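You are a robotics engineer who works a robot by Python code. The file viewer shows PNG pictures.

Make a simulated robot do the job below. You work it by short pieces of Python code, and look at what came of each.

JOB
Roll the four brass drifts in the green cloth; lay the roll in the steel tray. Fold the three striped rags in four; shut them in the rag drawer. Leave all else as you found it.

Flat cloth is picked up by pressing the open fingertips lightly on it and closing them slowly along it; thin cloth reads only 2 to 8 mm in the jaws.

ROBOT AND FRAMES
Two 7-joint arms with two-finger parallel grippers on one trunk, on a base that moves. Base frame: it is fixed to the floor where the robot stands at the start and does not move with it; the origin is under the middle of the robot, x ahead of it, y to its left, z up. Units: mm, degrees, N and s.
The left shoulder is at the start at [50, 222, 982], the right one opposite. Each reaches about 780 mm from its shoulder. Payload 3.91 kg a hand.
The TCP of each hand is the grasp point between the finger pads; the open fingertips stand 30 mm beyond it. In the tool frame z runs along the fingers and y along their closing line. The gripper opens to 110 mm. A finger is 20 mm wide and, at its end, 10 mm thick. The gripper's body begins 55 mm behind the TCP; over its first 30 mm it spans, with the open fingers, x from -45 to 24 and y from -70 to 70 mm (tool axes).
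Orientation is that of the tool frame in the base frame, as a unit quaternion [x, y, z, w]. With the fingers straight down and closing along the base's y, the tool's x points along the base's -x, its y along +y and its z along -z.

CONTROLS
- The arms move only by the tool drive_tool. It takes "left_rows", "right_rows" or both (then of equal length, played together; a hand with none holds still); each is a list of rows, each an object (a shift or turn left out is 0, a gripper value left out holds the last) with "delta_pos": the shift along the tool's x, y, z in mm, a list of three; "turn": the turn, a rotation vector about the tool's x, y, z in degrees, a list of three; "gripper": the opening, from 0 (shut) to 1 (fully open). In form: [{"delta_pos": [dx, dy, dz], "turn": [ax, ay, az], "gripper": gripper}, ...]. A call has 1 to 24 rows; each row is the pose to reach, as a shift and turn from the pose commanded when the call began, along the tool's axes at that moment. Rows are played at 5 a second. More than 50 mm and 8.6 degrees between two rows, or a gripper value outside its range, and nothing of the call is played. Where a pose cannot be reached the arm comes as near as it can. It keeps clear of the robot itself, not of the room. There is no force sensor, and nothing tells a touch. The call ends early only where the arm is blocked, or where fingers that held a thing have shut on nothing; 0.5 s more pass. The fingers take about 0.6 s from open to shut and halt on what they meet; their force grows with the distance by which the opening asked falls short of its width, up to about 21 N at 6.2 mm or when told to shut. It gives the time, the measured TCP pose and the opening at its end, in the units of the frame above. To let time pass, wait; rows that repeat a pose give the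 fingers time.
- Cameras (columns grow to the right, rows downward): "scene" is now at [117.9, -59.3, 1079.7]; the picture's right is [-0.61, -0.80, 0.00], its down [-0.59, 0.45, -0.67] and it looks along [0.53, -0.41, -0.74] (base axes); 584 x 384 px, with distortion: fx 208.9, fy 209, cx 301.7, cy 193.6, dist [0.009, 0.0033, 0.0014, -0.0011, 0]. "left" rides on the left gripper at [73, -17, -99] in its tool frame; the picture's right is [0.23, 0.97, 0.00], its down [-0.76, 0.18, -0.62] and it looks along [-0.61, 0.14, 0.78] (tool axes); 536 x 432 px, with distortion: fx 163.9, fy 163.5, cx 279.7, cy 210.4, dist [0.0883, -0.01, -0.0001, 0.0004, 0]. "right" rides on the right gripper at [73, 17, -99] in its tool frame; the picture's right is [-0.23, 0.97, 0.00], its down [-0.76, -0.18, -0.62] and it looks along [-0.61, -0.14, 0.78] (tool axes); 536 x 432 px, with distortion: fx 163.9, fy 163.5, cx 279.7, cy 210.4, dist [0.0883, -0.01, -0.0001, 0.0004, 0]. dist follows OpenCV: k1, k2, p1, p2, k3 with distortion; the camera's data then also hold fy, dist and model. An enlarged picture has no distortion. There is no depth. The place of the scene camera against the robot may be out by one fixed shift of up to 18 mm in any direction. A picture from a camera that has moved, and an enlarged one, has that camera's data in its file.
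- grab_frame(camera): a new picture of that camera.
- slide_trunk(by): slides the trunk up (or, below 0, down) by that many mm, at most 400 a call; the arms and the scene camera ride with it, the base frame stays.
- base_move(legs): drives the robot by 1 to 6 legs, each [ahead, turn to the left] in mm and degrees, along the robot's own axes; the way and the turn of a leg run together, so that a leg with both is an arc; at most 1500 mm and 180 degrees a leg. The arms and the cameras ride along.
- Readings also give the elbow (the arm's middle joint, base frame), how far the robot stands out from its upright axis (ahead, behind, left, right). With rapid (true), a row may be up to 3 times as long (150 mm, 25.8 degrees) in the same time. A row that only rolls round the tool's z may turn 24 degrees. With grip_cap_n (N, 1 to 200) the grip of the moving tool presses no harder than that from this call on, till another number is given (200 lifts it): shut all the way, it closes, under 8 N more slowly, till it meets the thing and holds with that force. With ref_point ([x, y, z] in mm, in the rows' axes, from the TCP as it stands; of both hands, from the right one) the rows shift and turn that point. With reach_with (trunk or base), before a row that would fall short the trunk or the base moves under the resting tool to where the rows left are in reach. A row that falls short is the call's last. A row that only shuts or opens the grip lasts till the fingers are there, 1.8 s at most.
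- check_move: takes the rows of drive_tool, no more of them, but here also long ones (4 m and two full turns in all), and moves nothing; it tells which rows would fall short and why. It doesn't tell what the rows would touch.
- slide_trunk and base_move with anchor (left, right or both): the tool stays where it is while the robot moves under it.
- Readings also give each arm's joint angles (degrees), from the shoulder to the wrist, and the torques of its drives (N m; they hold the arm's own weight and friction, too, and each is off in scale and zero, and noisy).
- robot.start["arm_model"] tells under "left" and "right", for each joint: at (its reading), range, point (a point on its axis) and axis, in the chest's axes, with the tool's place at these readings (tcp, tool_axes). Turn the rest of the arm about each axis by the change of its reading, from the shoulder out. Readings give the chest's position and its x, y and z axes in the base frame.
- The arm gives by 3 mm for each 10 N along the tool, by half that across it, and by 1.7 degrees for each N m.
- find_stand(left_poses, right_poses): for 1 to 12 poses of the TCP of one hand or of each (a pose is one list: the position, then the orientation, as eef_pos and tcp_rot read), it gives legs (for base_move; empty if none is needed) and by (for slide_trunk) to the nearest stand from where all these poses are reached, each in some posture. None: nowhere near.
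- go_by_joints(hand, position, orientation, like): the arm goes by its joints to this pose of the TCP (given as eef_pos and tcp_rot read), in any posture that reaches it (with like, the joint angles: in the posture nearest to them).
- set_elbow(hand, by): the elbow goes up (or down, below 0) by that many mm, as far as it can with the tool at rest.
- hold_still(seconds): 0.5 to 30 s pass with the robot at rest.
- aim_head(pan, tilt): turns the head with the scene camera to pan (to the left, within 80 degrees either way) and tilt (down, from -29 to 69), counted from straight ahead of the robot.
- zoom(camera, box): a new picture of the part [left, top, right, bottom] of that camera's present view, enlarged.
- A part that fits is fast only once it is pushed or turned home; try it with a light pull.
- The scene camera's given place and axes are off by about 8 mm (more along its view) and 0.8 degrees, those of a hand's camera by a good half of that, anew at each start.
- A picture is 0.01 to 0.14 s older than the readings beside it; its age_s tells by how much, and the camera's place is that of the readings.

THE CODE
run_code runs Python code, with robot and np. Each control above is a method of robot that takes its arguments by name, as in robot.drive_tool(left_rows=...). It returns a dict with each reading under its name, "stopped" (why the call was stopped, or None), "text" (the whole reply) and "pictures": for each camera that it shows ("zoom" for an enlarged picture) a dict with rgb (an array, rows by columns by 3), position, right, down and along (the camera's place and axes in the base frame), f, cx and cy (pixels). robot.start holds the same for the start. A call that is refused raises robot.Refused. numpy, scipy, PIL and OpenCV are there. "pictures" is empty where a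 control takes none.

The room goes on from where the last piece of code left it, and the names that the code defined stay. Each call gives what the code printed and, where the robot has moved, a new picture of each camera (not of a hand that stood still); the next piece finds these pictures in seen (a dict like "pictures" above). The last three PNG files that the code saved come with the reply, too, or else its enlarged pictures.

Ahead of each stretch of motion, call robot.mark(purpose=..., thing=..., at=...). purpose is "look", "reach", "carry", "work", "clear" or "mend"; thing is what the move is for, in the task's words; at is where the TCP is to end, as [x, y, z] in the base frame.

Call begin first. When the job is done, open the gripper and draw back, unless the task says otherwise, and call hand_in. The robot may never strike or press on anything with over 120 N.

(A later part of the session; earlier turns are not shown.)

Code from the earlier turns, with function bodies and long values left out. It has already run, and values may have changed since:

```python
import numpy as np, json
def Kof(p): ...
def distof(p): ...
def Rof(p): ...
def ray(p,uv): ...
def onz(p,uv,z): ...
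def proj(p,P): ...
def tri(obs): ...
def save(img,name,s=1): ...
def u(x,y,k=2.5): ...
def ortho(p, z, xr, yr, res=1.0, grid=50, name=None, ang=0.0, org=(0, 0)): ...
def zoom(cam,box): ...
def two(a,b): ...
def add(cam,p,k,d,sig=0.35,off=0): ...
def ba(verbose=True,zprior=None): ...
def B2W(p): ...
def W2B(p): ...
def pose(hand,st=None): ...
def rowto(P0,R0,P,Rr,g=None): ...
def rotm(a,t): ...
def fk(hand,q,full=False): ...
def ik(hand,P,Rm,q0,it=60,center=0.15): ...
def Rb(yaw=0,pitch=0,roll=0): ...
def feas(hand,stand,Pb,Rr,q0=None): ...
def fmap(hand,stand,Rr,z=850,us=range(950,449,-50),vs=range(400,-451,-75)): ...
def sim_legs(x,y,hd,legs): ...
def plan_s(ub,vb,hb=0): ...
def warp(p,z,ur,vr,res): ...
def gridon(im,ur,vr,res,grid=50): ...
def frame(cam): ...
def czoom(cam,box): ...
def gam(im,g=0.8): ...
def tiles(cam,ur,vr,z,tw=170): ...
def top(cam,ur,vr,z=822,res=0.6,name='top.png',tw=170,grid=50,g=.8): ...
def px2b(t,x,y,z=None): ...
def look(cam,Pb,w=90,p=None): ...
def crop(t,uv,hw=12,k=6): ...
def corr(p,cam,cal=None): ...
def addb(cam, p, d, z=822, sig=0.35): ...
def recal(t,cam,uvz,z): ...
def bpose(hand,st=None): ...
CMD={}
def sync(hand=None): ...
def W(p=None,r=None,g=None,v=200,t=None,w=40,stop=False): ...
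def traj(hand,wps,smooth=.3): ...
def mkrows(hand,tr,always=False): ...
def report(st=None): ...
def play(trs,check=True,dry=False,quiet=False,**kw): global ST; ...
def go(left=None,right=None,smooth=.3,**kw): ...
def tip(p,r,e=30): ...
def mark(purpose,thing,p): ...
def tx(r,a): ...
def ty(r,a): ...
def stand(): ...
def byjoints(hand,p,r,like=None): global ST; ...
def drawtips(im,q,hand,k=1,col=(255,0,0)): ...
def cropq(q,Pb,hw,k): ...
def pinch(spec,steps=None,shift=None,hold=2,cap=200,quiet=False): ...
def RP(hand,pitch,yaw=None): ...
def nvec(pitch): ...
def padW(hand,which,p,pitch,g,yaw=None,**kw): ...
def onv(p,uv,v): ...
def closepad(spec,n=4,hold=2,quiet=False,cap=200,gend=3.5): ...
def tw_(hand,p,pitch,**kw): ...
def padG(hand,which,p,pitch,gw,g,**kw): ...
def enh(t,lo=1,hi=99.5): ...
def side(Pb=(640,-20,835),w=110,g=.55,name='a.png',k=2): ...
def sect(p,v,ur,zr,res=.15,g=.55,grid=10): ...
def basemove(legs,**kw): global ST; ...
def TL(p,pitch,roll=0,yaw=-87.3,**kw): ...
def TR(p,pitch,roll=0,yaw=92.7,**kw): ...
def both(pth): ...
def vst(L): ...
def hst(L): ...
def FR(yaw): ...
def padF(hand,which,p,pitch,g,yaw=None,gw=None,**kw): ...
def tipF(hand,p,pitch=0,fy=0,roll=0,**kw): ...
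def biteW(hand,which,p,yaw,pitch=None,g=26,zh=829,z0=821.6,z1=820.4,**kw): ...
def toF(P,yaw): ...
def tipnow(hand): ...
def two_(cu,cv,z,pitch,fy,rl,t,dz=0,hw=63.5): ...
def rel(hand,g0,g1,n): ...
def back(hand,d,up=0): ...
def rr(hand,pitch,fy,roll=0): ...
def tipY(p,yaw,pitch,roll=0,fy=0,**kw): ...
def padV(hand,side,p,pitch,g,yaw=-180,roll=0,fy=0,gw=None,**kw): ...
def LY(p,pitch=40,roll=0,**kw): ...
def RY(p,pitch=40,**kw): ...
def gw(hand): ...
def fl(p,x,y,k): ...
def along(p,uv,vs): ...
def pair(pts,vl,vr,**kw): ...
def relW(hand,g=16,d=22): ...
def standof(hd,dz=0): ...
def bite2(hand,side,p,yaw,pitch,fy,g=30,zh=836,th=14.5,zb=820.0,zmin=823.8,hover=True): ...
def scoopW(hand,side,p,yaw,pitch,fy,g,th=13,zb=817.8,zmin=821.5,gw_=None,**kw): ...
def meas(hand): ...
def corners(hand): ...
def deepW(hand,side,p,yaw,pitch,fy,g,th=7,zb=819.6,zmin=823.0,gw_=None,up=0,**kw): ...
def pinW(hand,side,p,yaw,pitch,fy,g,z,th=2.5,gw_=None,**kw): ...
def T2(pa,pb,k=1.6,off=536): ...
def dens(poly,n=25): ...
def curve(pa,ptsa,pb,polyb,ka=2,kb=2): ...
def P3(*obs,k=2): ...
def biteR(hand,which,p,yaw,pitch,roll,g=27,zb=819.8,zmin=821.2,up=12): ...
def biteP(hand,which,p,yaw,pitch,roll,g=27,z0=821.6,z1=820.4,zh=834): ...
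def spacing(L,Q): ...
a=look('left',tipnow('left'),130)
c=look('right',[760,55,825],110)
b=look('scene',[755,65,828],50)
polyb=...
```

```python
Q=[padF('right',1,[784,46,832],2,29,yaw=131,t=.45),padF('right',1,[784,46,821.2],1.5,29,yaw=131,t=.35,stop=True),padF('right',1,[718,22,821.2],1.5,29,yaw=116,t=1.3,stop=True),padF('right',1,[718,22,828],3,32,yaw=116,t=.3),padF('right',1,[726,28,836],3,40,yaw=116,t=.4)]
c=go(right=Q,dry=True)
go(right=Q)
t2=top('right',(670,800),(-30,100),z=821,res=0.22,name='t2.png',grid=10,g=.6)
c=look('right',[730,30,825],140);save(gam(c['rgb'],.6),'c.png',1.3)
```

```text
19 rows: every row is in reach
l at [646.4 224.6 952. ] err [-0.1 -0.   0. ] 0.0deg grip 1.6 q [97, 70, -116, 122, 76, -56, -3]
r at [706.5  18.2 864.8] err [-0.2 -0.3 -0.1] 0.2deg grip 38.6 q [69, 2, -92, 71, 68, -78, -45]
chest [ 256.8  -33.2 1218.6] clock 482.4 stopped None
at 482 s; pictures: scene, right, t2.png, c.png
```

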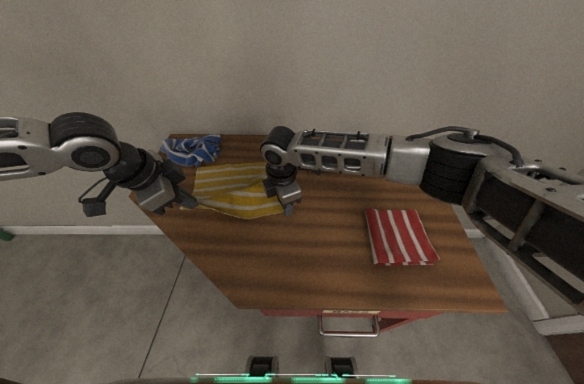

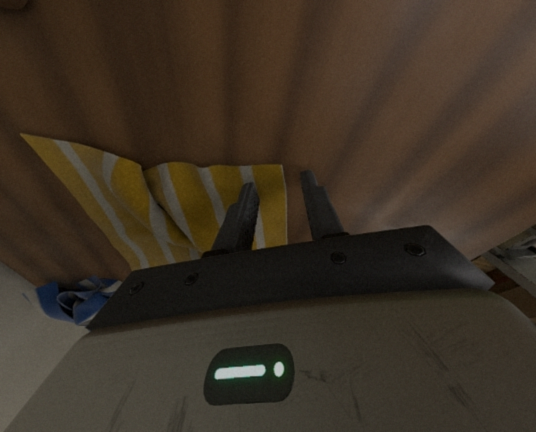

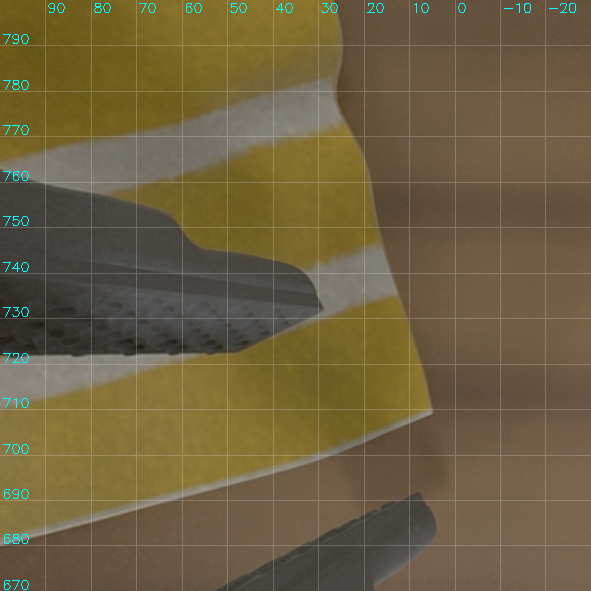

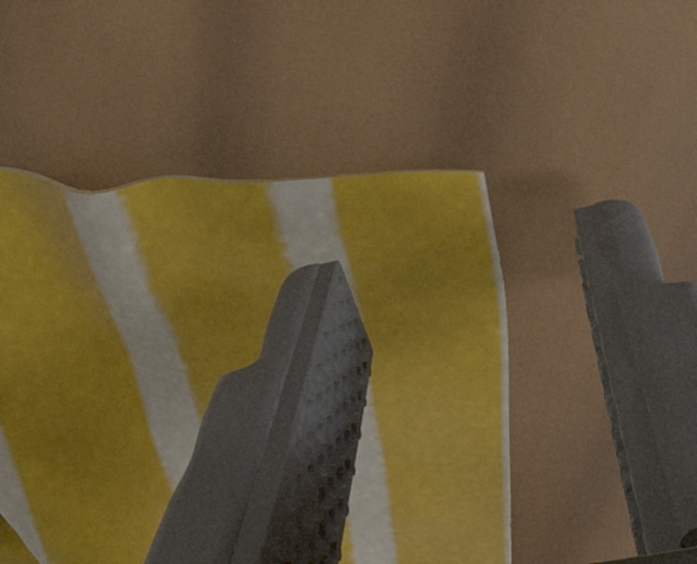

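```python
k=dict(yaw=110,stop=True);pin=[724.8,22.2]
go(right=[padF('right',1,pin+[829],3,27,yaw=110,t=.5),padF('right',1,pin+[820.2],3,27,t=.35,**k),padF('right',1,pin+[819.8],3,13,t=.9,**k)])
for k_,v_ in corners('right').items(): print(k_,v_)
c=look('right',tipnow('right'),90);save(gam(c['rgb'],.6),'c.png',1.3)
```

```text
l at [646.1 224.4 952.2] err [-0.5 -0.2  0.2] 0.1deg grip 1.6 q [97, 70, -116, 122, 76, -56, -3]
r at [716.6  19.8 851. ] err [-0.6  0.4  1.6] 0.1deg grip 12.5 q [67, 0, -92, 65, 68, -77, -42]
chest [ 256.3  -33.3 1218.7] clock 484.9 stopped None
(1, 'edge') ([712.3, 18.2], np.float64(820.7))
(1, 'heel') ([702.9, 14.8], np.float64(820.2))
(-1, 'edge') ([724.0, 22.5], np.float64(821.4))
(-1, 'heel') ([733.4, 25.9], np.float64(821.9))
at 485 s; pictures: scene, right, c.png
```

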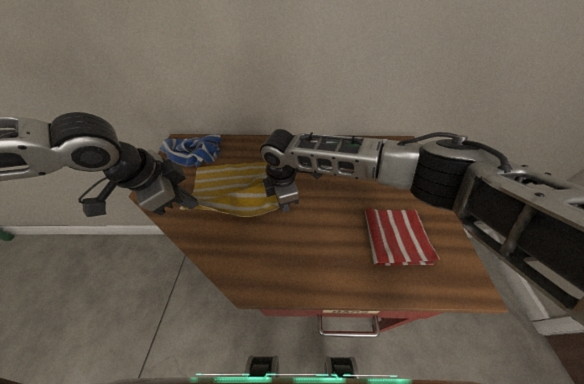

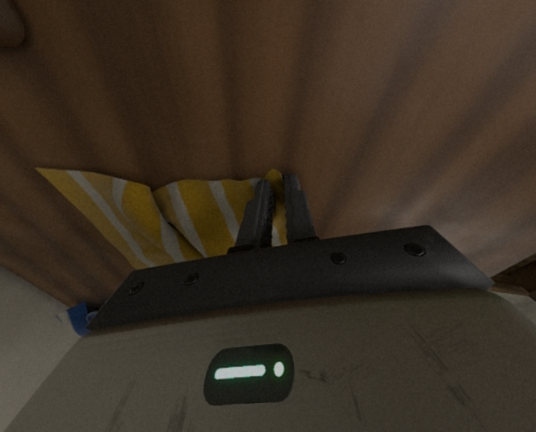

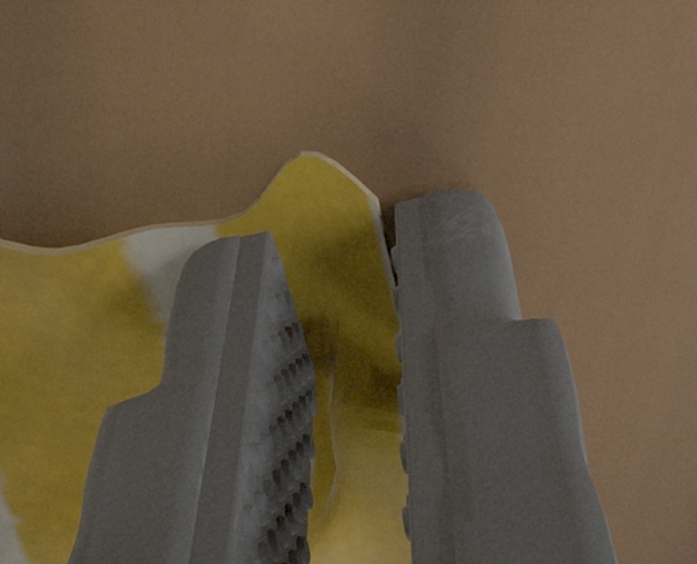

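```python
go(right=[padF('right',1,pin+[820.0],3,0,gw=6,t=.7,**k),W(t=.4,stop=True)])
c=look('right',tipnow('right'),90);save(gam(c['rgb'],.6),'c.png',1.3)
```

```text
l at [646.1 224.5 952.2] err [-0.4 -0.1  0.2] 0.1deg grip 1.6 q [97, 70, -116, 122, 76, -56, -3]
r at [720.   21.  851.3] err [-0.5  0.4  1.5] 0.3deg grip 2.3 q [67, 0, -92, 64, 68, -77, -43]
chest [ 256.4  -33.3 1218.6] clock 487.0 stopped None
at 487 s; pictures: scene, right, c.png
```

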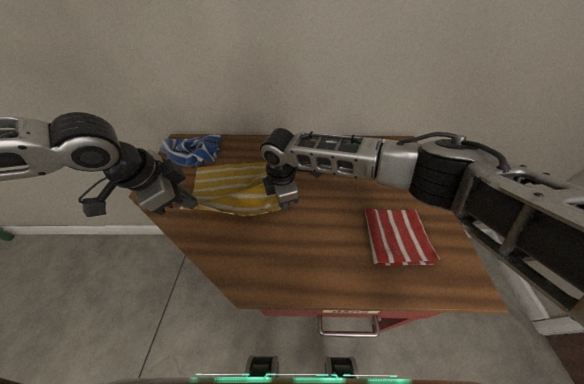

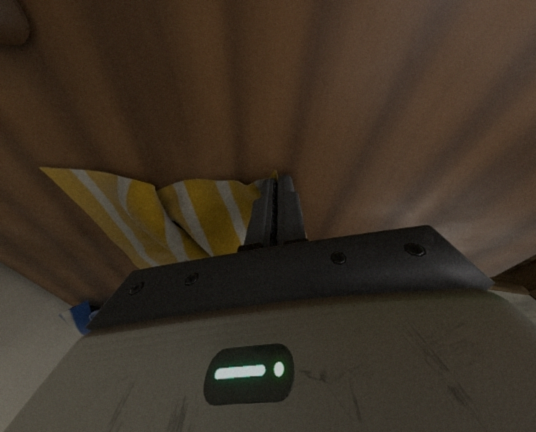

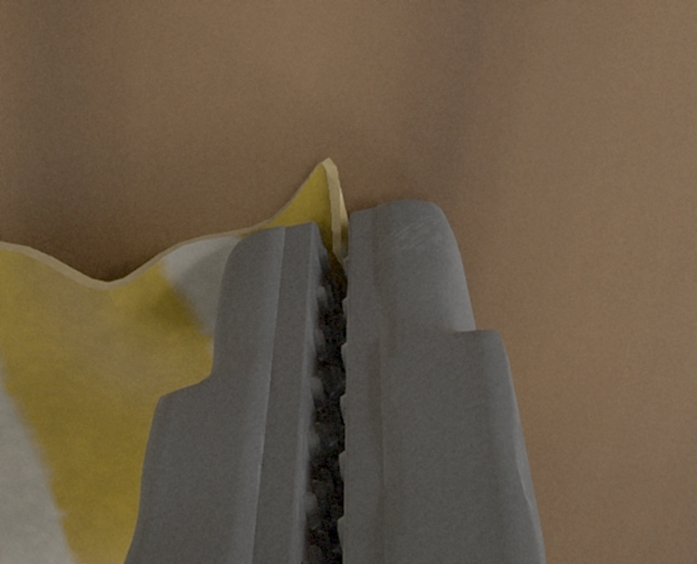

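```python
L=[tipY([660,215,945],-90,6,-15,fy=28,t=.8),tipY([690,170,1045],-90,10,-12,fy=14,t=.9),tipY([725,105,1110],-90,14,-10,fy=3,t=.8),tipY([730,80,1118],-90,15,-10,t=.5)]
Q=[tipY([718,5,880],90,5,0,fy=16,t=.8),tipY([725,-60,1030],90,10,2,fy=8,t=.9),tipY([730,-135,1108],90,14,3,fy=2,t=.8),tipY([730,-162,1116],90,15,3,t=.5)]
sp=spacing(L,Q);print(sp)
mark('carry','yellow rag',[722,-42,1146])
go(left=L,right=Q)
p=frame('scene');save(gam(p['rgb'],.8),'s.png',2)
```

```text
[232, 231, 229, 228, 227, 227, 228, 229, 231, 233, 235, 236, 238, 240, 241, 241, 242]
l at [ 722.8   84.2 1147.1] err [ 0.6 -0.8  0.6] 0.5deg grip 1.6 q [113, 40, -99, 105, 100, -76, -24]
r at [ 721.8 -163.5 1145.1] err [-0.5 -0.   0.2] 0.5deg grip 2.0 q [91, 37, -70, 105, 83, -100, -24]
chest [ 256.9  -33.3 1220.5] clock 490.8 stopped None
at 491 s; pictures: scene, right, left, s.png
```

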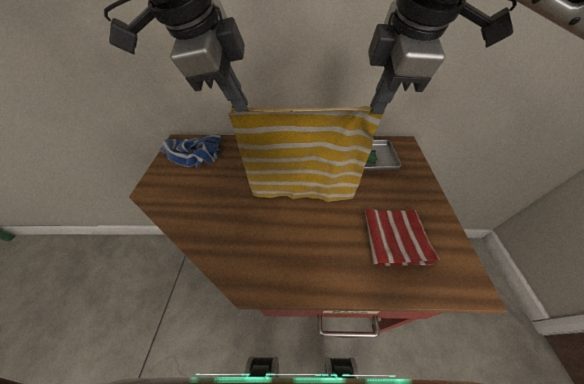

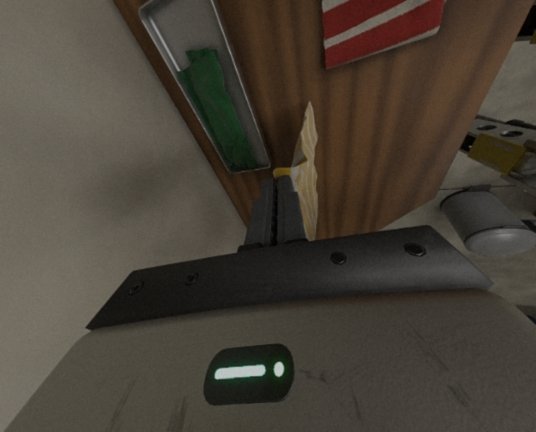

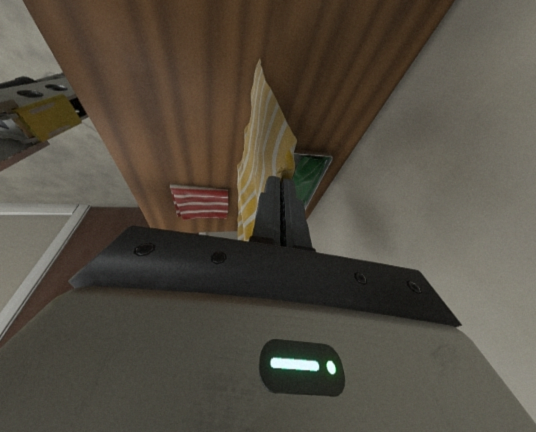

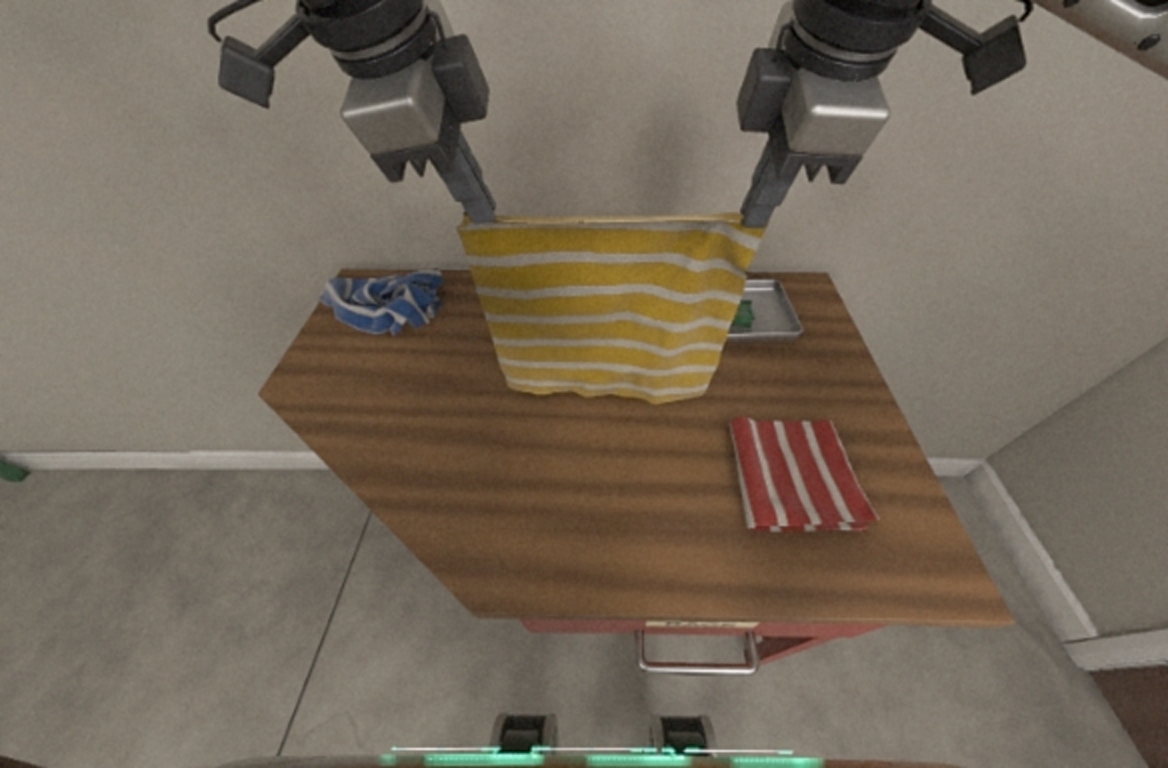

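```python
for pe,ue,rl in [(-16,450,0),(-22,450,0),(-22,455,-6),(-28,450,0)]:
    L,Q=pair([(700,1090,12,-10,3,.4),(600,1020,0,-8,2,.8),(510,960,pe*.7,-5-rl,rl,.8),(ue,920,pe,-4-rl,rl,.6)],74,-167)
    print(pe,ue,rl);c=go(left=L,right=Q,dry=True)
    if 'fall short' not in c['text']: break
if 'fall short' not in c['text']:
    mark('work','yellow rag',[460,-46,948])
    go(left=L,right=Q)
    t=top('scene',(400,800),(-240,200),z=820,res=0.5,name='t.png')
```

```text
-16 450 0
15 rows: every row is in reach
l at [457.9  75.8 949.1] err [-0.3 -0.2  0.3] 0.3deg grip 2.0 q [94, 38, -116, 139, 89, -65, 6]
r at [ 458.2 -166.5  948.2] err [-0.   0.5 -0.6] 0.2deg grip 2.0 q [64, 46, -87, 140, 82, -92, 4]
chest [ 256.8  -33.2 1218.6] clock 496.3 stopped None
at 497 s; pictures: scene, right, left, t.png
```

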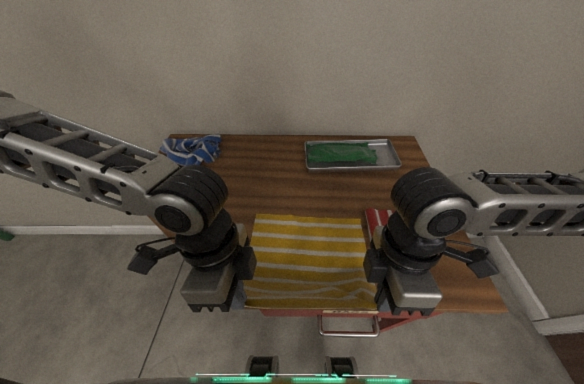

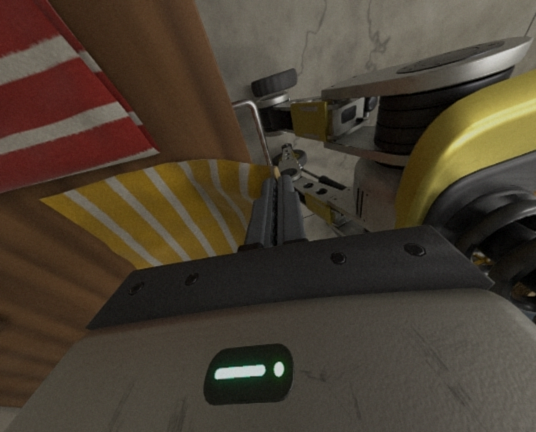

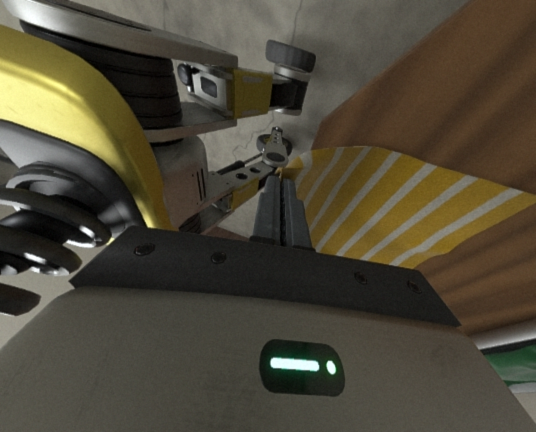

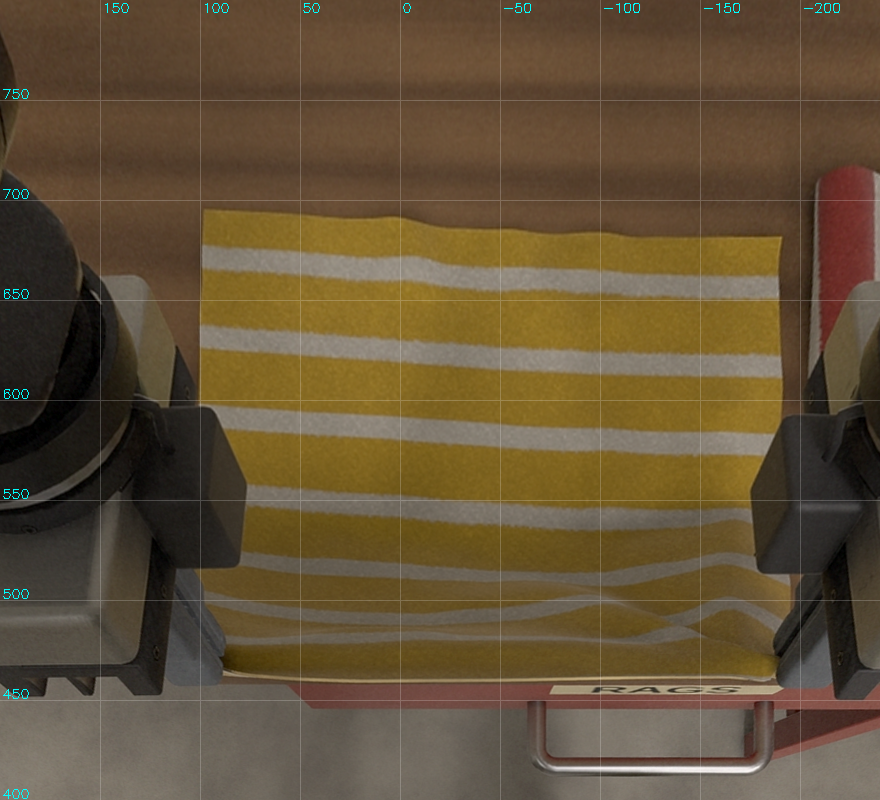

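```python
L=[tipY([538,71,938],-90,-18,-4,t=.7),tipY([620,68,912],-90,-20,-4,t=.6),tipY([668,66,862],-90,-22,-4,t=.55),tipY([685,65,830],-90,-22,-4,t=.55)]
Q=[tipY([530,-170,938],90,-18,0,t=.7),tipY([606,-173,912],90,-20,0,t=.6),tipY([652,-175,862],90,-22,0,t=.55),tipY([668,-176.5,830],90,-22,0,t=.55)]
go(left=L,right=Q,dry=True)
mark('work','yellow rag',[688,-55,858])
go(left=L,right=Q)
t=top('scene',(480,760),(-240,160),z=822,res=0.45,name='t.png')
a=look('left',tipnow('left'),130);b=look('right',tipnow('right'),130)
save(hst([gam(a['rgb'],.7),gam(b['rgb'],.6)]),'a.png',1.3)
```

```text
14 rows: every row is in reach
l at [695.8  66.6 858.2] err [-0.5 -0.4  0.5] 0.4deg grip 2.0 q [79, 19, -110, 68, 109, -76, -47]
r at [ 678.9 -176.5  857.3] err [-0.3 -0.  -0.5] 0.5deg grip 2.0 q [65, 28, -86, 76, 86, -91, -42]
chest [ 256.8  -33.2 1220. ] clock 499.7 stopped None
at 500 s; pictures: scene, right, left, t.png, a.png
```

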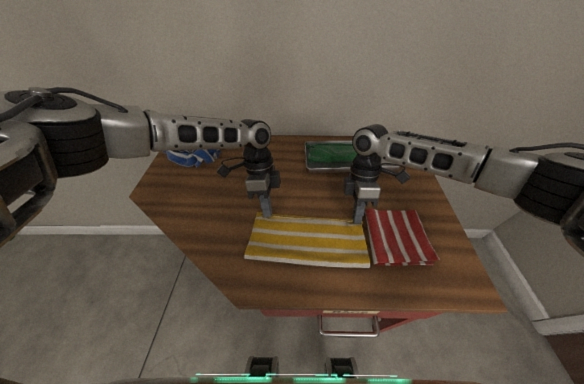

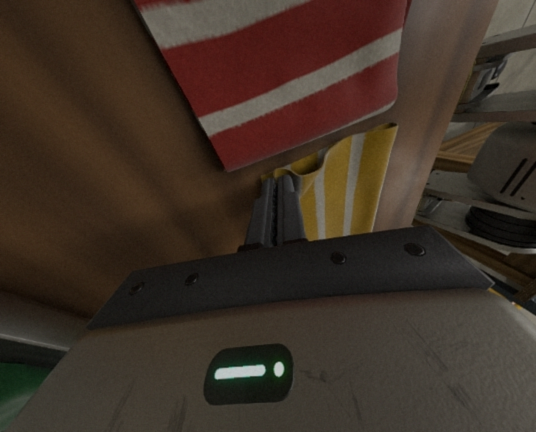

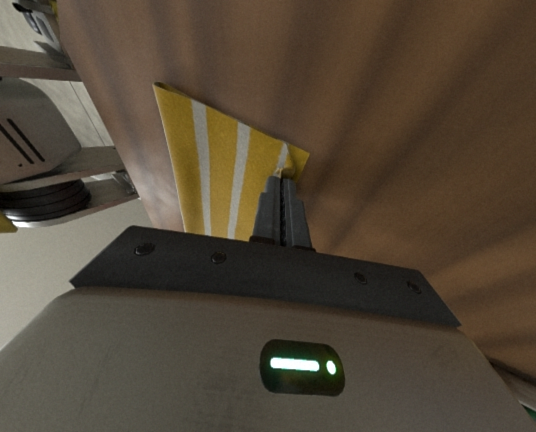

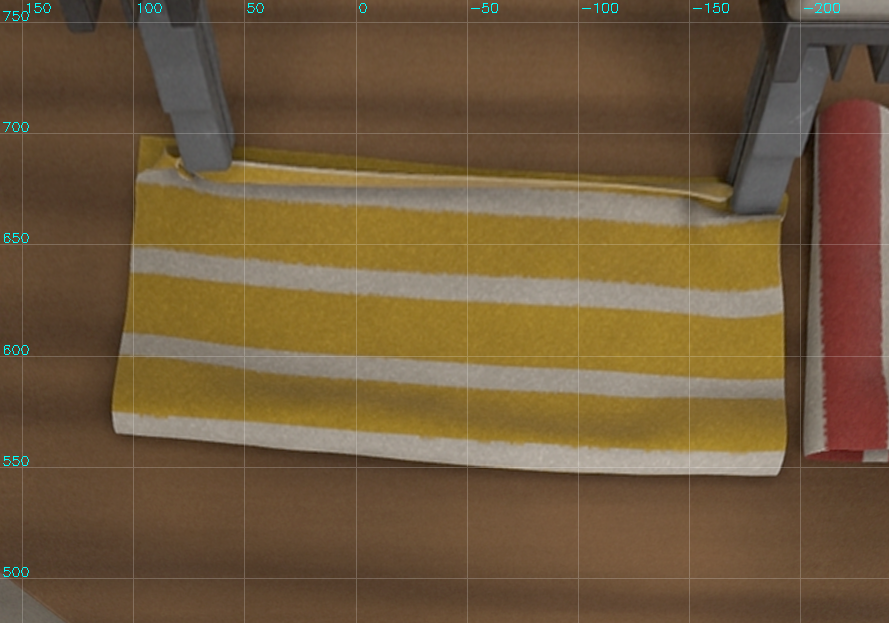

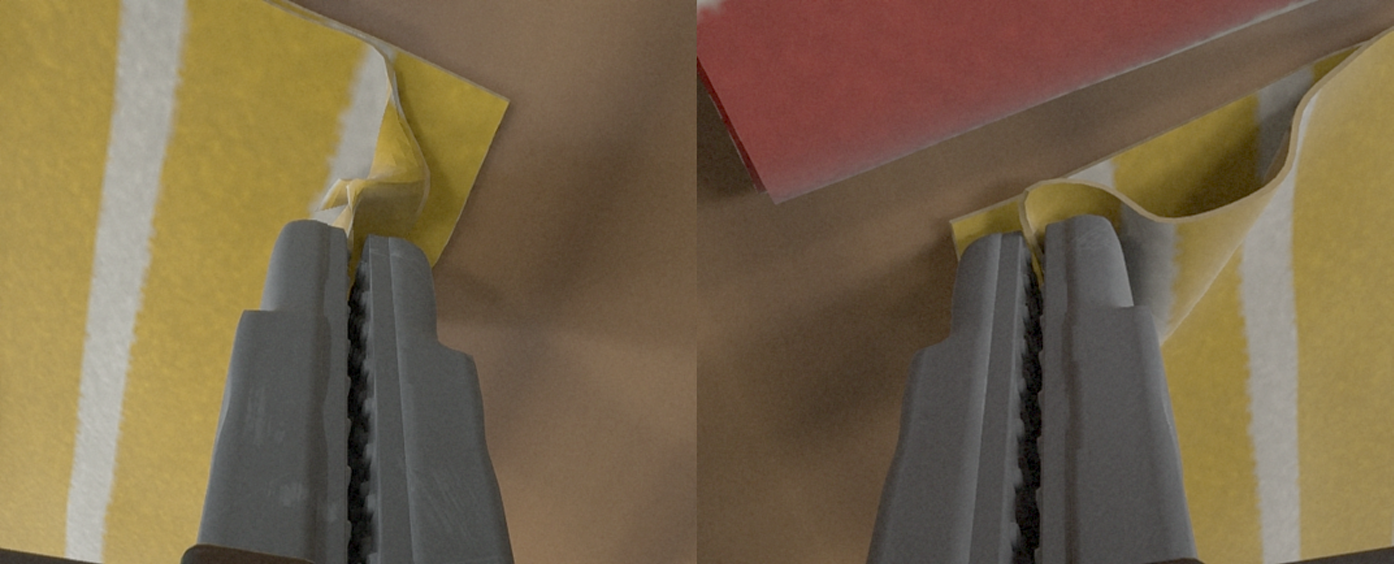

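```python
pts=[(655,865,.45),(590,905,.55),(552,898,.4),(600,878,.5),(646,850,.45),(667,830,.45)]
L=[tipY([u_,66,z_],-90,-22,-4,t=t_) for u_,z_,t_ in pts]
Q=[tipY([u_-17,-175.5,z_],90,-22,0,t=t_) for u_,z_,t_ in pts]
go(left=L,right=Q,dry=True)
mark('mend','yellow rag',[670,-55,858])
go(left=L,right=Q)
t=top('scene',(480,760),(-240,160),z=824,res=0.45,name='t.png')
a=look('left',tipnow('left'),130);b=look('right',tipnow('right'),130)
save(hst([gam(a['rgb'],.7),gam(b['rgb'],.6)]),'a.png',1.3)
```

```text
16 rows: every row is in reach
l at [678.2  67.8 858. ] err [-0.  -0.1  0.3] 0.4deg grip 2.0 q [80, 21, -112, 74, 109, -74, -44]
r at [ 661.3 -175.   857.7] err [ 0.   0.5 -0.1] 0.2deg grip 2.0 q [64, 30, -86, 81, 86, -91, -39]
chest [ 256.7  -33.2 1219.7] clock 503.4 stopped None
at 503 s; pictures: scene, right, left, t.png, a.png
```

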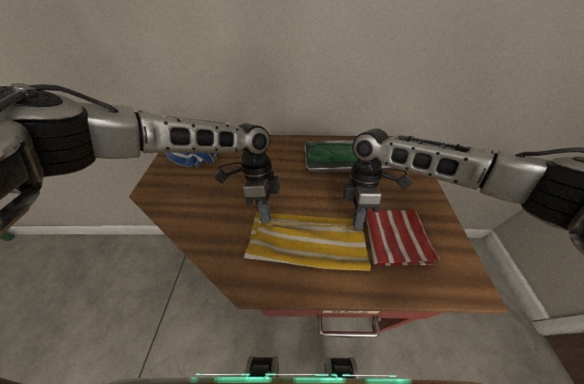

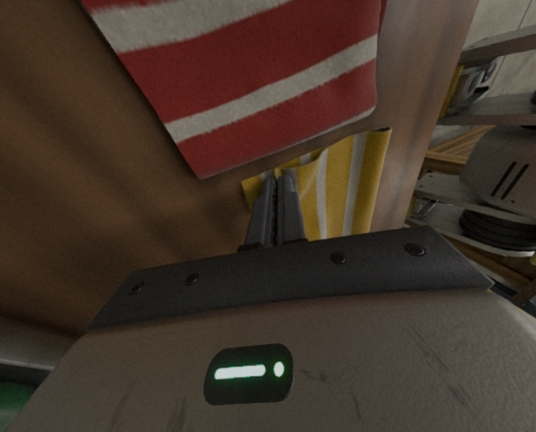

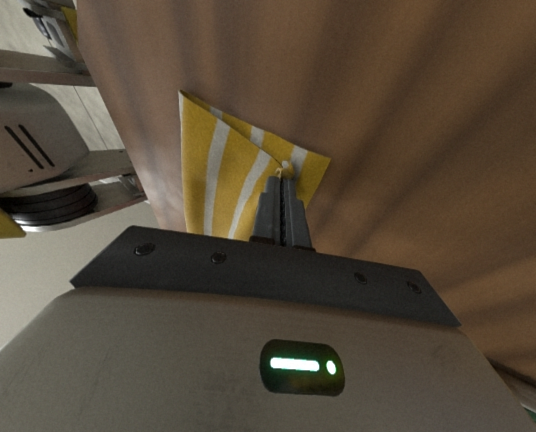

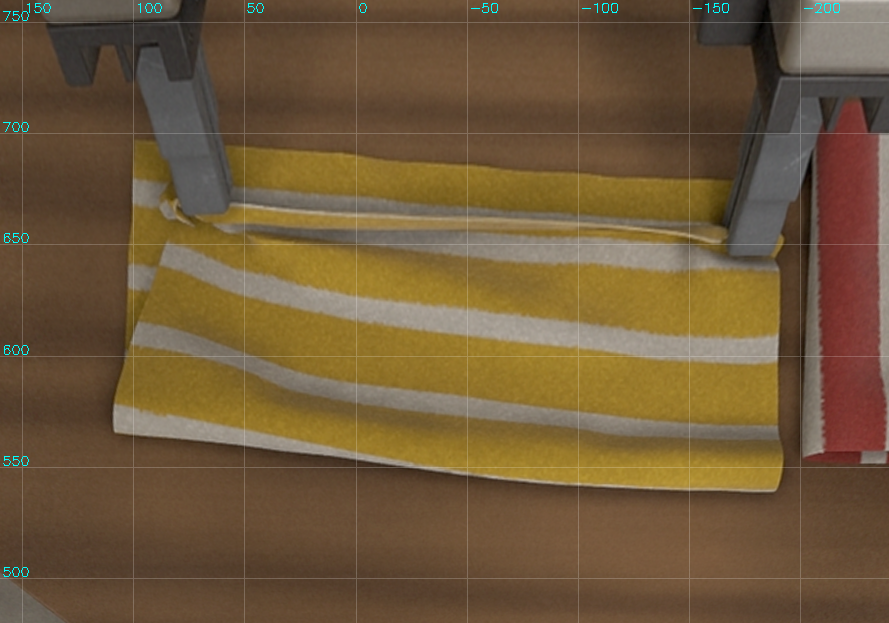

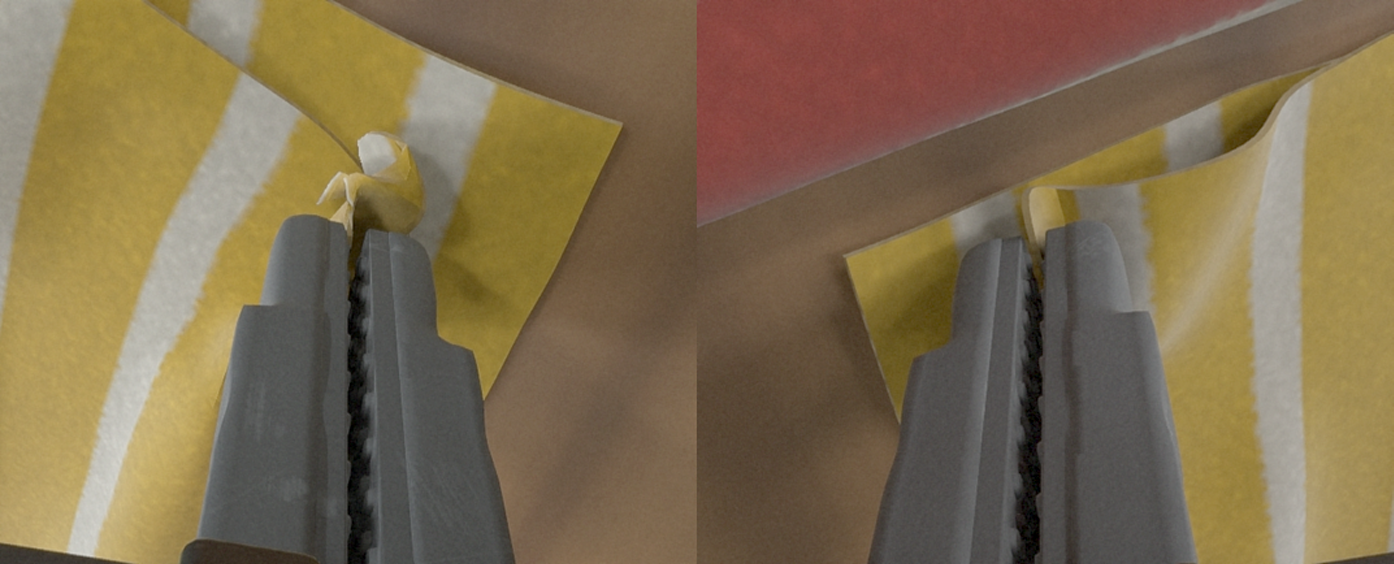

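```python
L=[tipY([674,66,842],-90,-22,-4,t=.35),tipY([683,66,831],-90,-22,-4,t=.35,stop=True),padF('left',-1,[682,66,831],-12,24,roll=-4,t=.6,stop=True)]
Q=[tipY([654,-174,832],90,-22,0,t=.35),tipY([657,-174,829],90,-22,0,t=.35,stop=True),padF('right',-1,[656,-174,829],-12,24,t=.6,stop=True)]
mark('work','yellow rag',[680,-55,858])
go(left=L,right=Q)
t=top('scene',(480,760),(-240,160),z=824,res=0.45,name='t.png')
a=look('left',tipnow('left'),130);b=look('right',tipnow('right'),130)
save(hst([gam(a['rgb'],.7),gam(b['rgb'],.6)]),'a.png',1.3)
```

```text
l at [700.   68.2 858.5] err [-0.   0.3  0.7] 0.4deg grip 24.2 q [83, 22, -114, 78, 102, -67, -39]
r at [ 674.4 -173.5  855.5] err [ 0.4  0.5 -0.3] 0.1deg grip 24.2 q [65, 33, -88, 88, 79, -84, -35]
chest [ 256.9  -33.3 1219.1] clock 505.4 stopped None
at 505 s; pictures: scene, right, left, t.png, a.png
```

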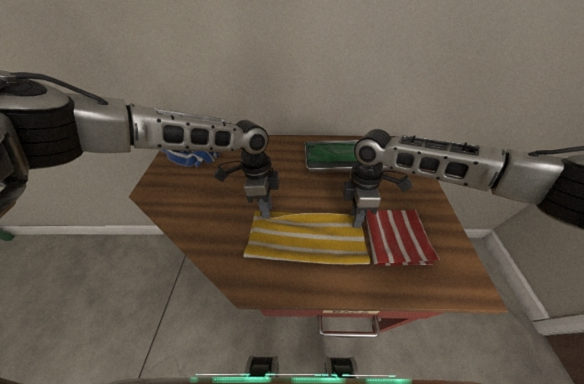

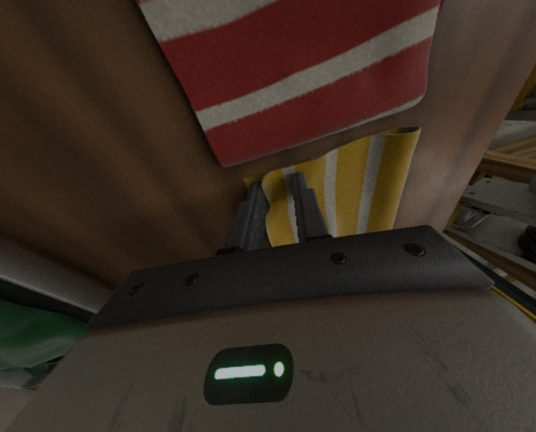

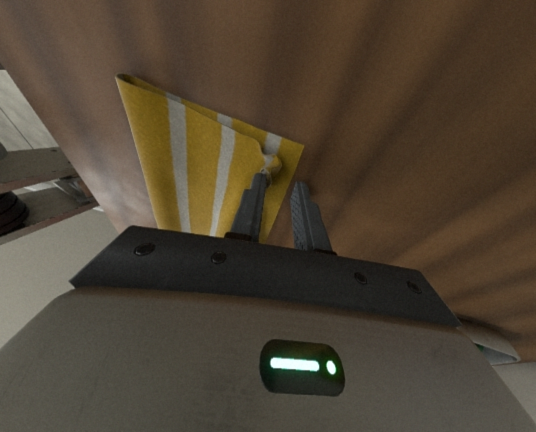

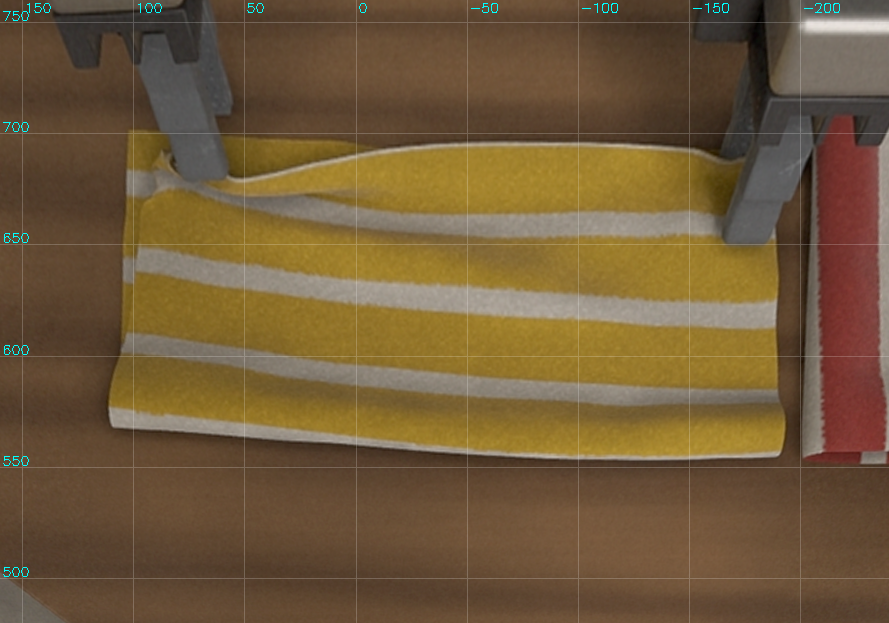

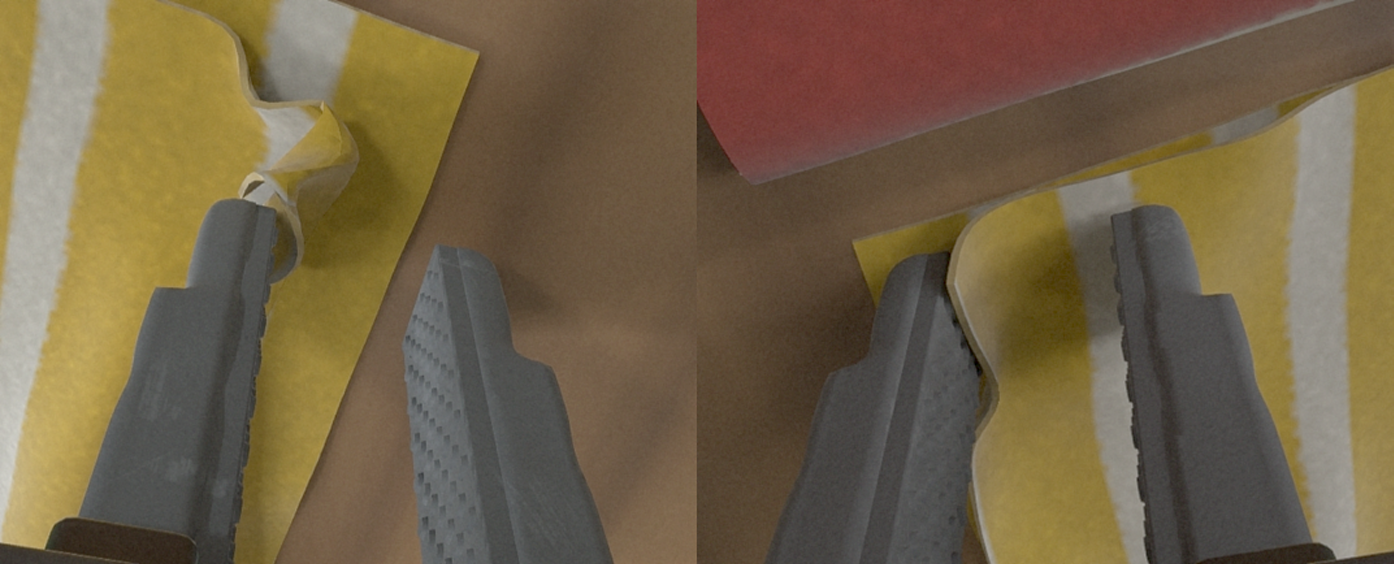

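```python
L=[padF('left',-1,[680,66,828.5],3,24,t=.5),padF('left',-1,[712,92,826.5],3,24,t=.9),padF('left',-1,[716,100,850],3,24,t=.35),
   tipY([650,112,885],-55,4,-5,g=29,t=1.0),padV('left',-1,[582,88,860],6,29,yaw=0,roll=-7,fy=-4,t=1.4)]
Q=[padF('right',-1,[660,-174,838],-12,24,t=.4),tipY([676,-168,875],95,-10,0,g=28,t=.6),tipY([690,-110,890],125,-6,0,g=36,t=1.2),tipY([688,20,885],168,-3,-2,g=39,t=1.2),pinW('right',-1,[684,58],180,-2,-4,39,858,t=.8)]
c=go(left=L,right=Q,dry=True)
mark('work','corner of the yellow rag',[712,100,857])
go(left=L,right=Q)
ta=top('left',(540,650),(40,150),z=824,res=0.2,name=None,grid=10,tw=120)
tb=top('right',(620,730),(30,140),z=823,res=0.2,name=None,grid=10,tw=120,g=.6)
save(hst([ta['im'],tb['im']]),'t.png')
```

```text
23 rows: every row is in reach
l at [580.1 105.8 888.2] err [-0.  -0.4  0.4] 0.1deg grip 27.3 q [85, 46, -117, 126, 62, -60, 84]
r at [686.2  78.7 886.9] err [-0.3  0.  -0.6] 0.2deg grip 39.4 q [72, -12, -94, 57, 76, -83, -106]
chest [ 256.8  -33.4 1219.9] clock 510.6 stopped None
at 511 s; pictures: scene, right, left, t.png
```

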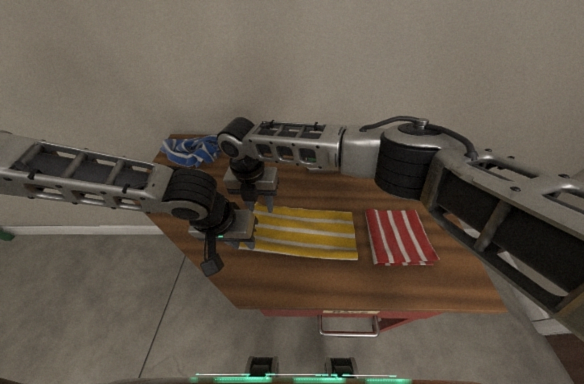

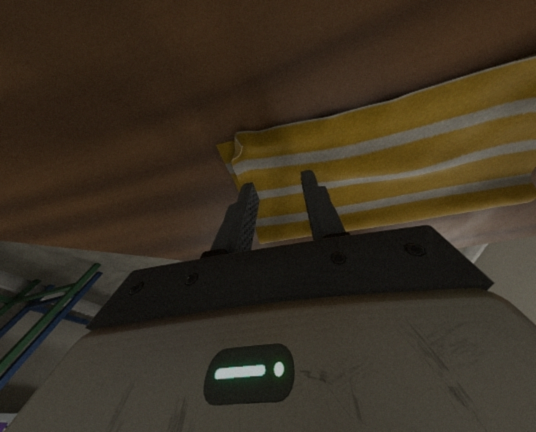

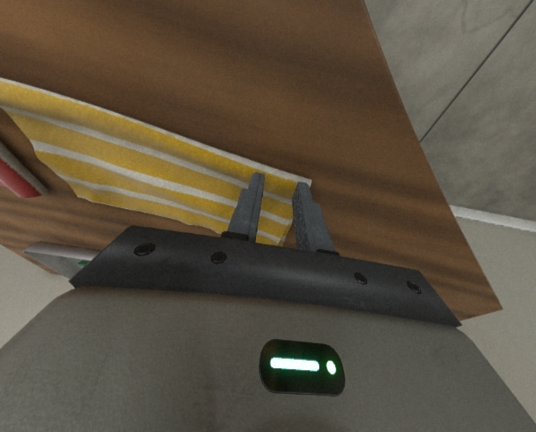

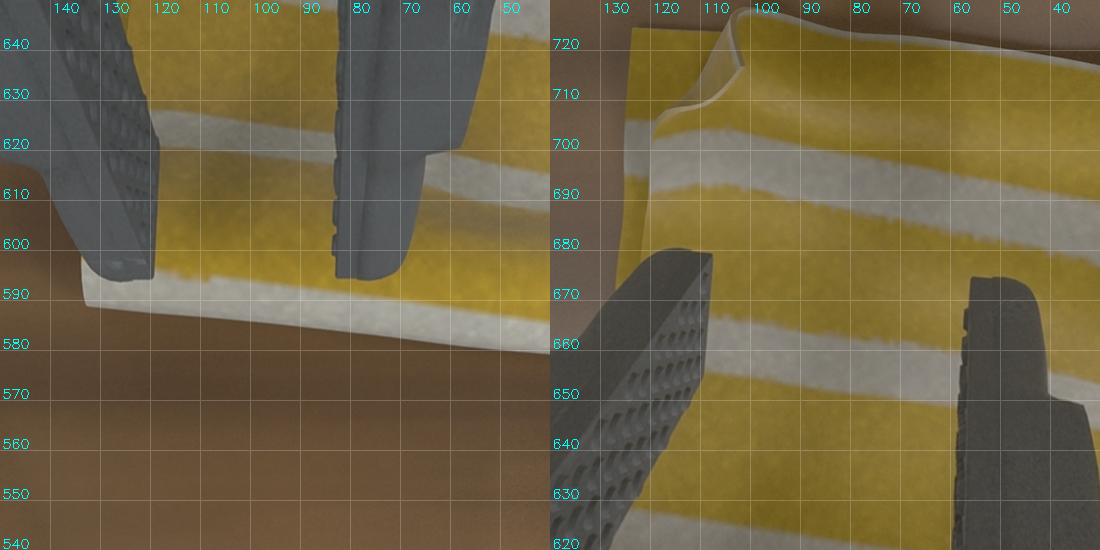

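```python
t=top('scene',(520,780),(-240,160),z=824,res=0.4,name='t.png',grid=20)
a=look('left',[595,125,826],90);save(gam(a['rgb'],.7),'a.png')
```

```text
at 511 s; pictures: t.png, a.png
```

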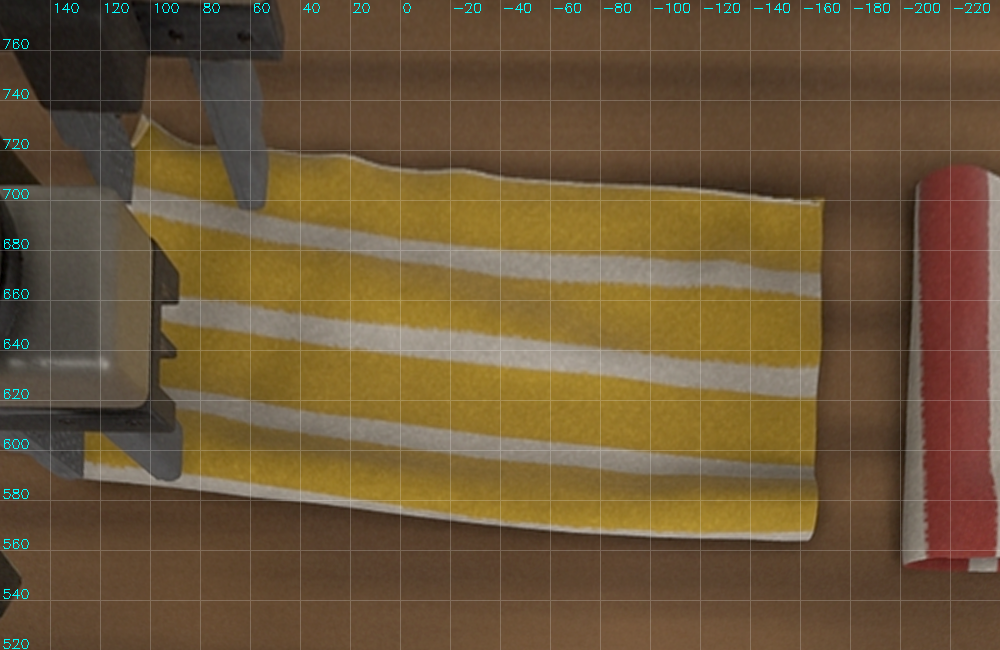

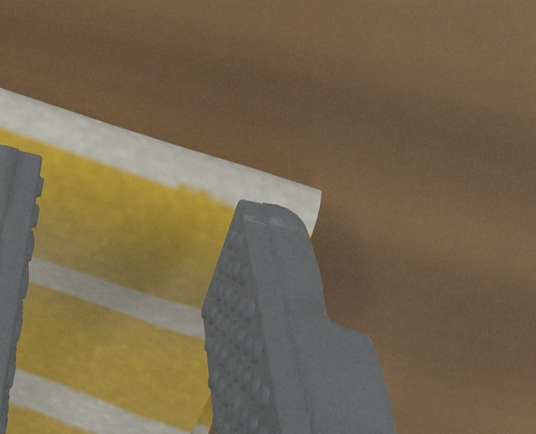

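```python
def topbite(hand,side,p,yaw,pitch,fy,g=29,zh=836,z0=823.6,z1=822.2):
    dz=7*abs(np.sin(np.radians(pitch)));k=dict(yaw=yaw,roll=7*side,fy=fy)
    return [padV(hand,side,[p[0],p[1],zh+dz],pitch,g,t=.7,**k),padV(hand,side,[p[0],p[1],z0+dz],pitch,g,t=.5,stop=True,**k),
            padV(hand,side,[p[0],p[1],z1+dz],pitch,0,gw=5,t=1.6,stop=True,**k),W(t=.4,stop=True)]
def vpinch(hand,side,p,yaw,pitch,fy,g=38,z=821.3):
    a_=(hand,side,p,yaw,pitch,fy)
    return [pinW(*a_,g,836,t=.7,stop=False),pinW(*a_,g,z+.2,t=.5),pinW(*a_,0,z-.3,gw_=8,t=1.6),W(t=.4,stop=True)]
L=topbite('left',-1,[601,110.5],0,7,-4)
Q=vpinch('right',-1,[707,83],180,-3,-4,g=38)
c=go(left=L,right=Q,dry=True)
if 'fall short' not in c['text']:
    mark('reach','end of the folded yellow rag',[655,100,852])
    go(left=L,right=Q)
    a=look('left',tipnow('left'),110);b=look('right',tipnow('right'),110)
    save(hst([gam(a['rgb'],.7),gam(b['rgb'],.6)]),'a.png',1.3)
```

```text
18 rows: right hand would fall short: row 6, 7, 8 (row 6: joint 2 at its end (1 is at the shoulder); short by 5.0 mm and 0.0 degrees; another posture of the arm reaches the last pose; with reach_with the robot looks for a place from which the rows are in reach)
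at 511 s; pictures: scene
```

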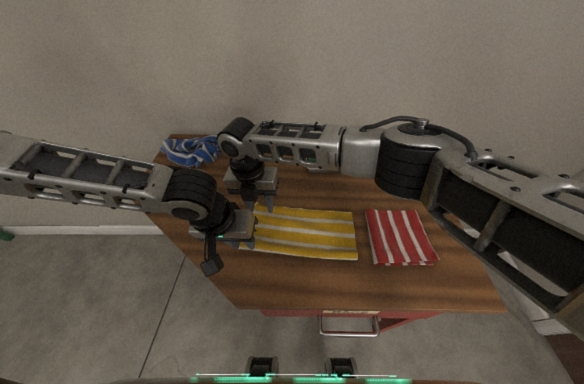

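```python
for pr,pl in [(0,10),(2,12)]:
    L=topbite('left',-1,[601,110.5],0,pl,-4)
    Q=vpinch('right',-1,[707,83],180,pr,-4,g=38)
    c=go(left=L,right=Q,dry=True)
    if 'fall short' not in c['text']: break
print(pr,pl)
if 'fall short' not in c['text']:
    mark('reach','end of the folded yellow rag',[655,100,852])
    go(left=L,right=Q)
    a=look('left',tipnow('left'),110);b=look('right',tipnow('right'),110)
    save(hst([gam(a['rgb'],.7),gam(b['rgb'],.6)]),'a.png',1.3)
```

```text
18 rows: every row is in reach
0 10
l at [596.1 116.4 853.5] err [-0.1 -0.5  1.1] 0.2deg grip 2.0 q [80, 46, -118, 122, 53, -56, 85]
r at [707.   89.8 852.2] err [-0.4  1.5  1.4] 0.2deg grip 9.0 q [68, -18, -95, 41, 73, -78, -113]
chest [ 256.4  -33.3 1219.9] clock 514.2 stopped None
at 514 s; pictures: scene, right, left, a.png
```

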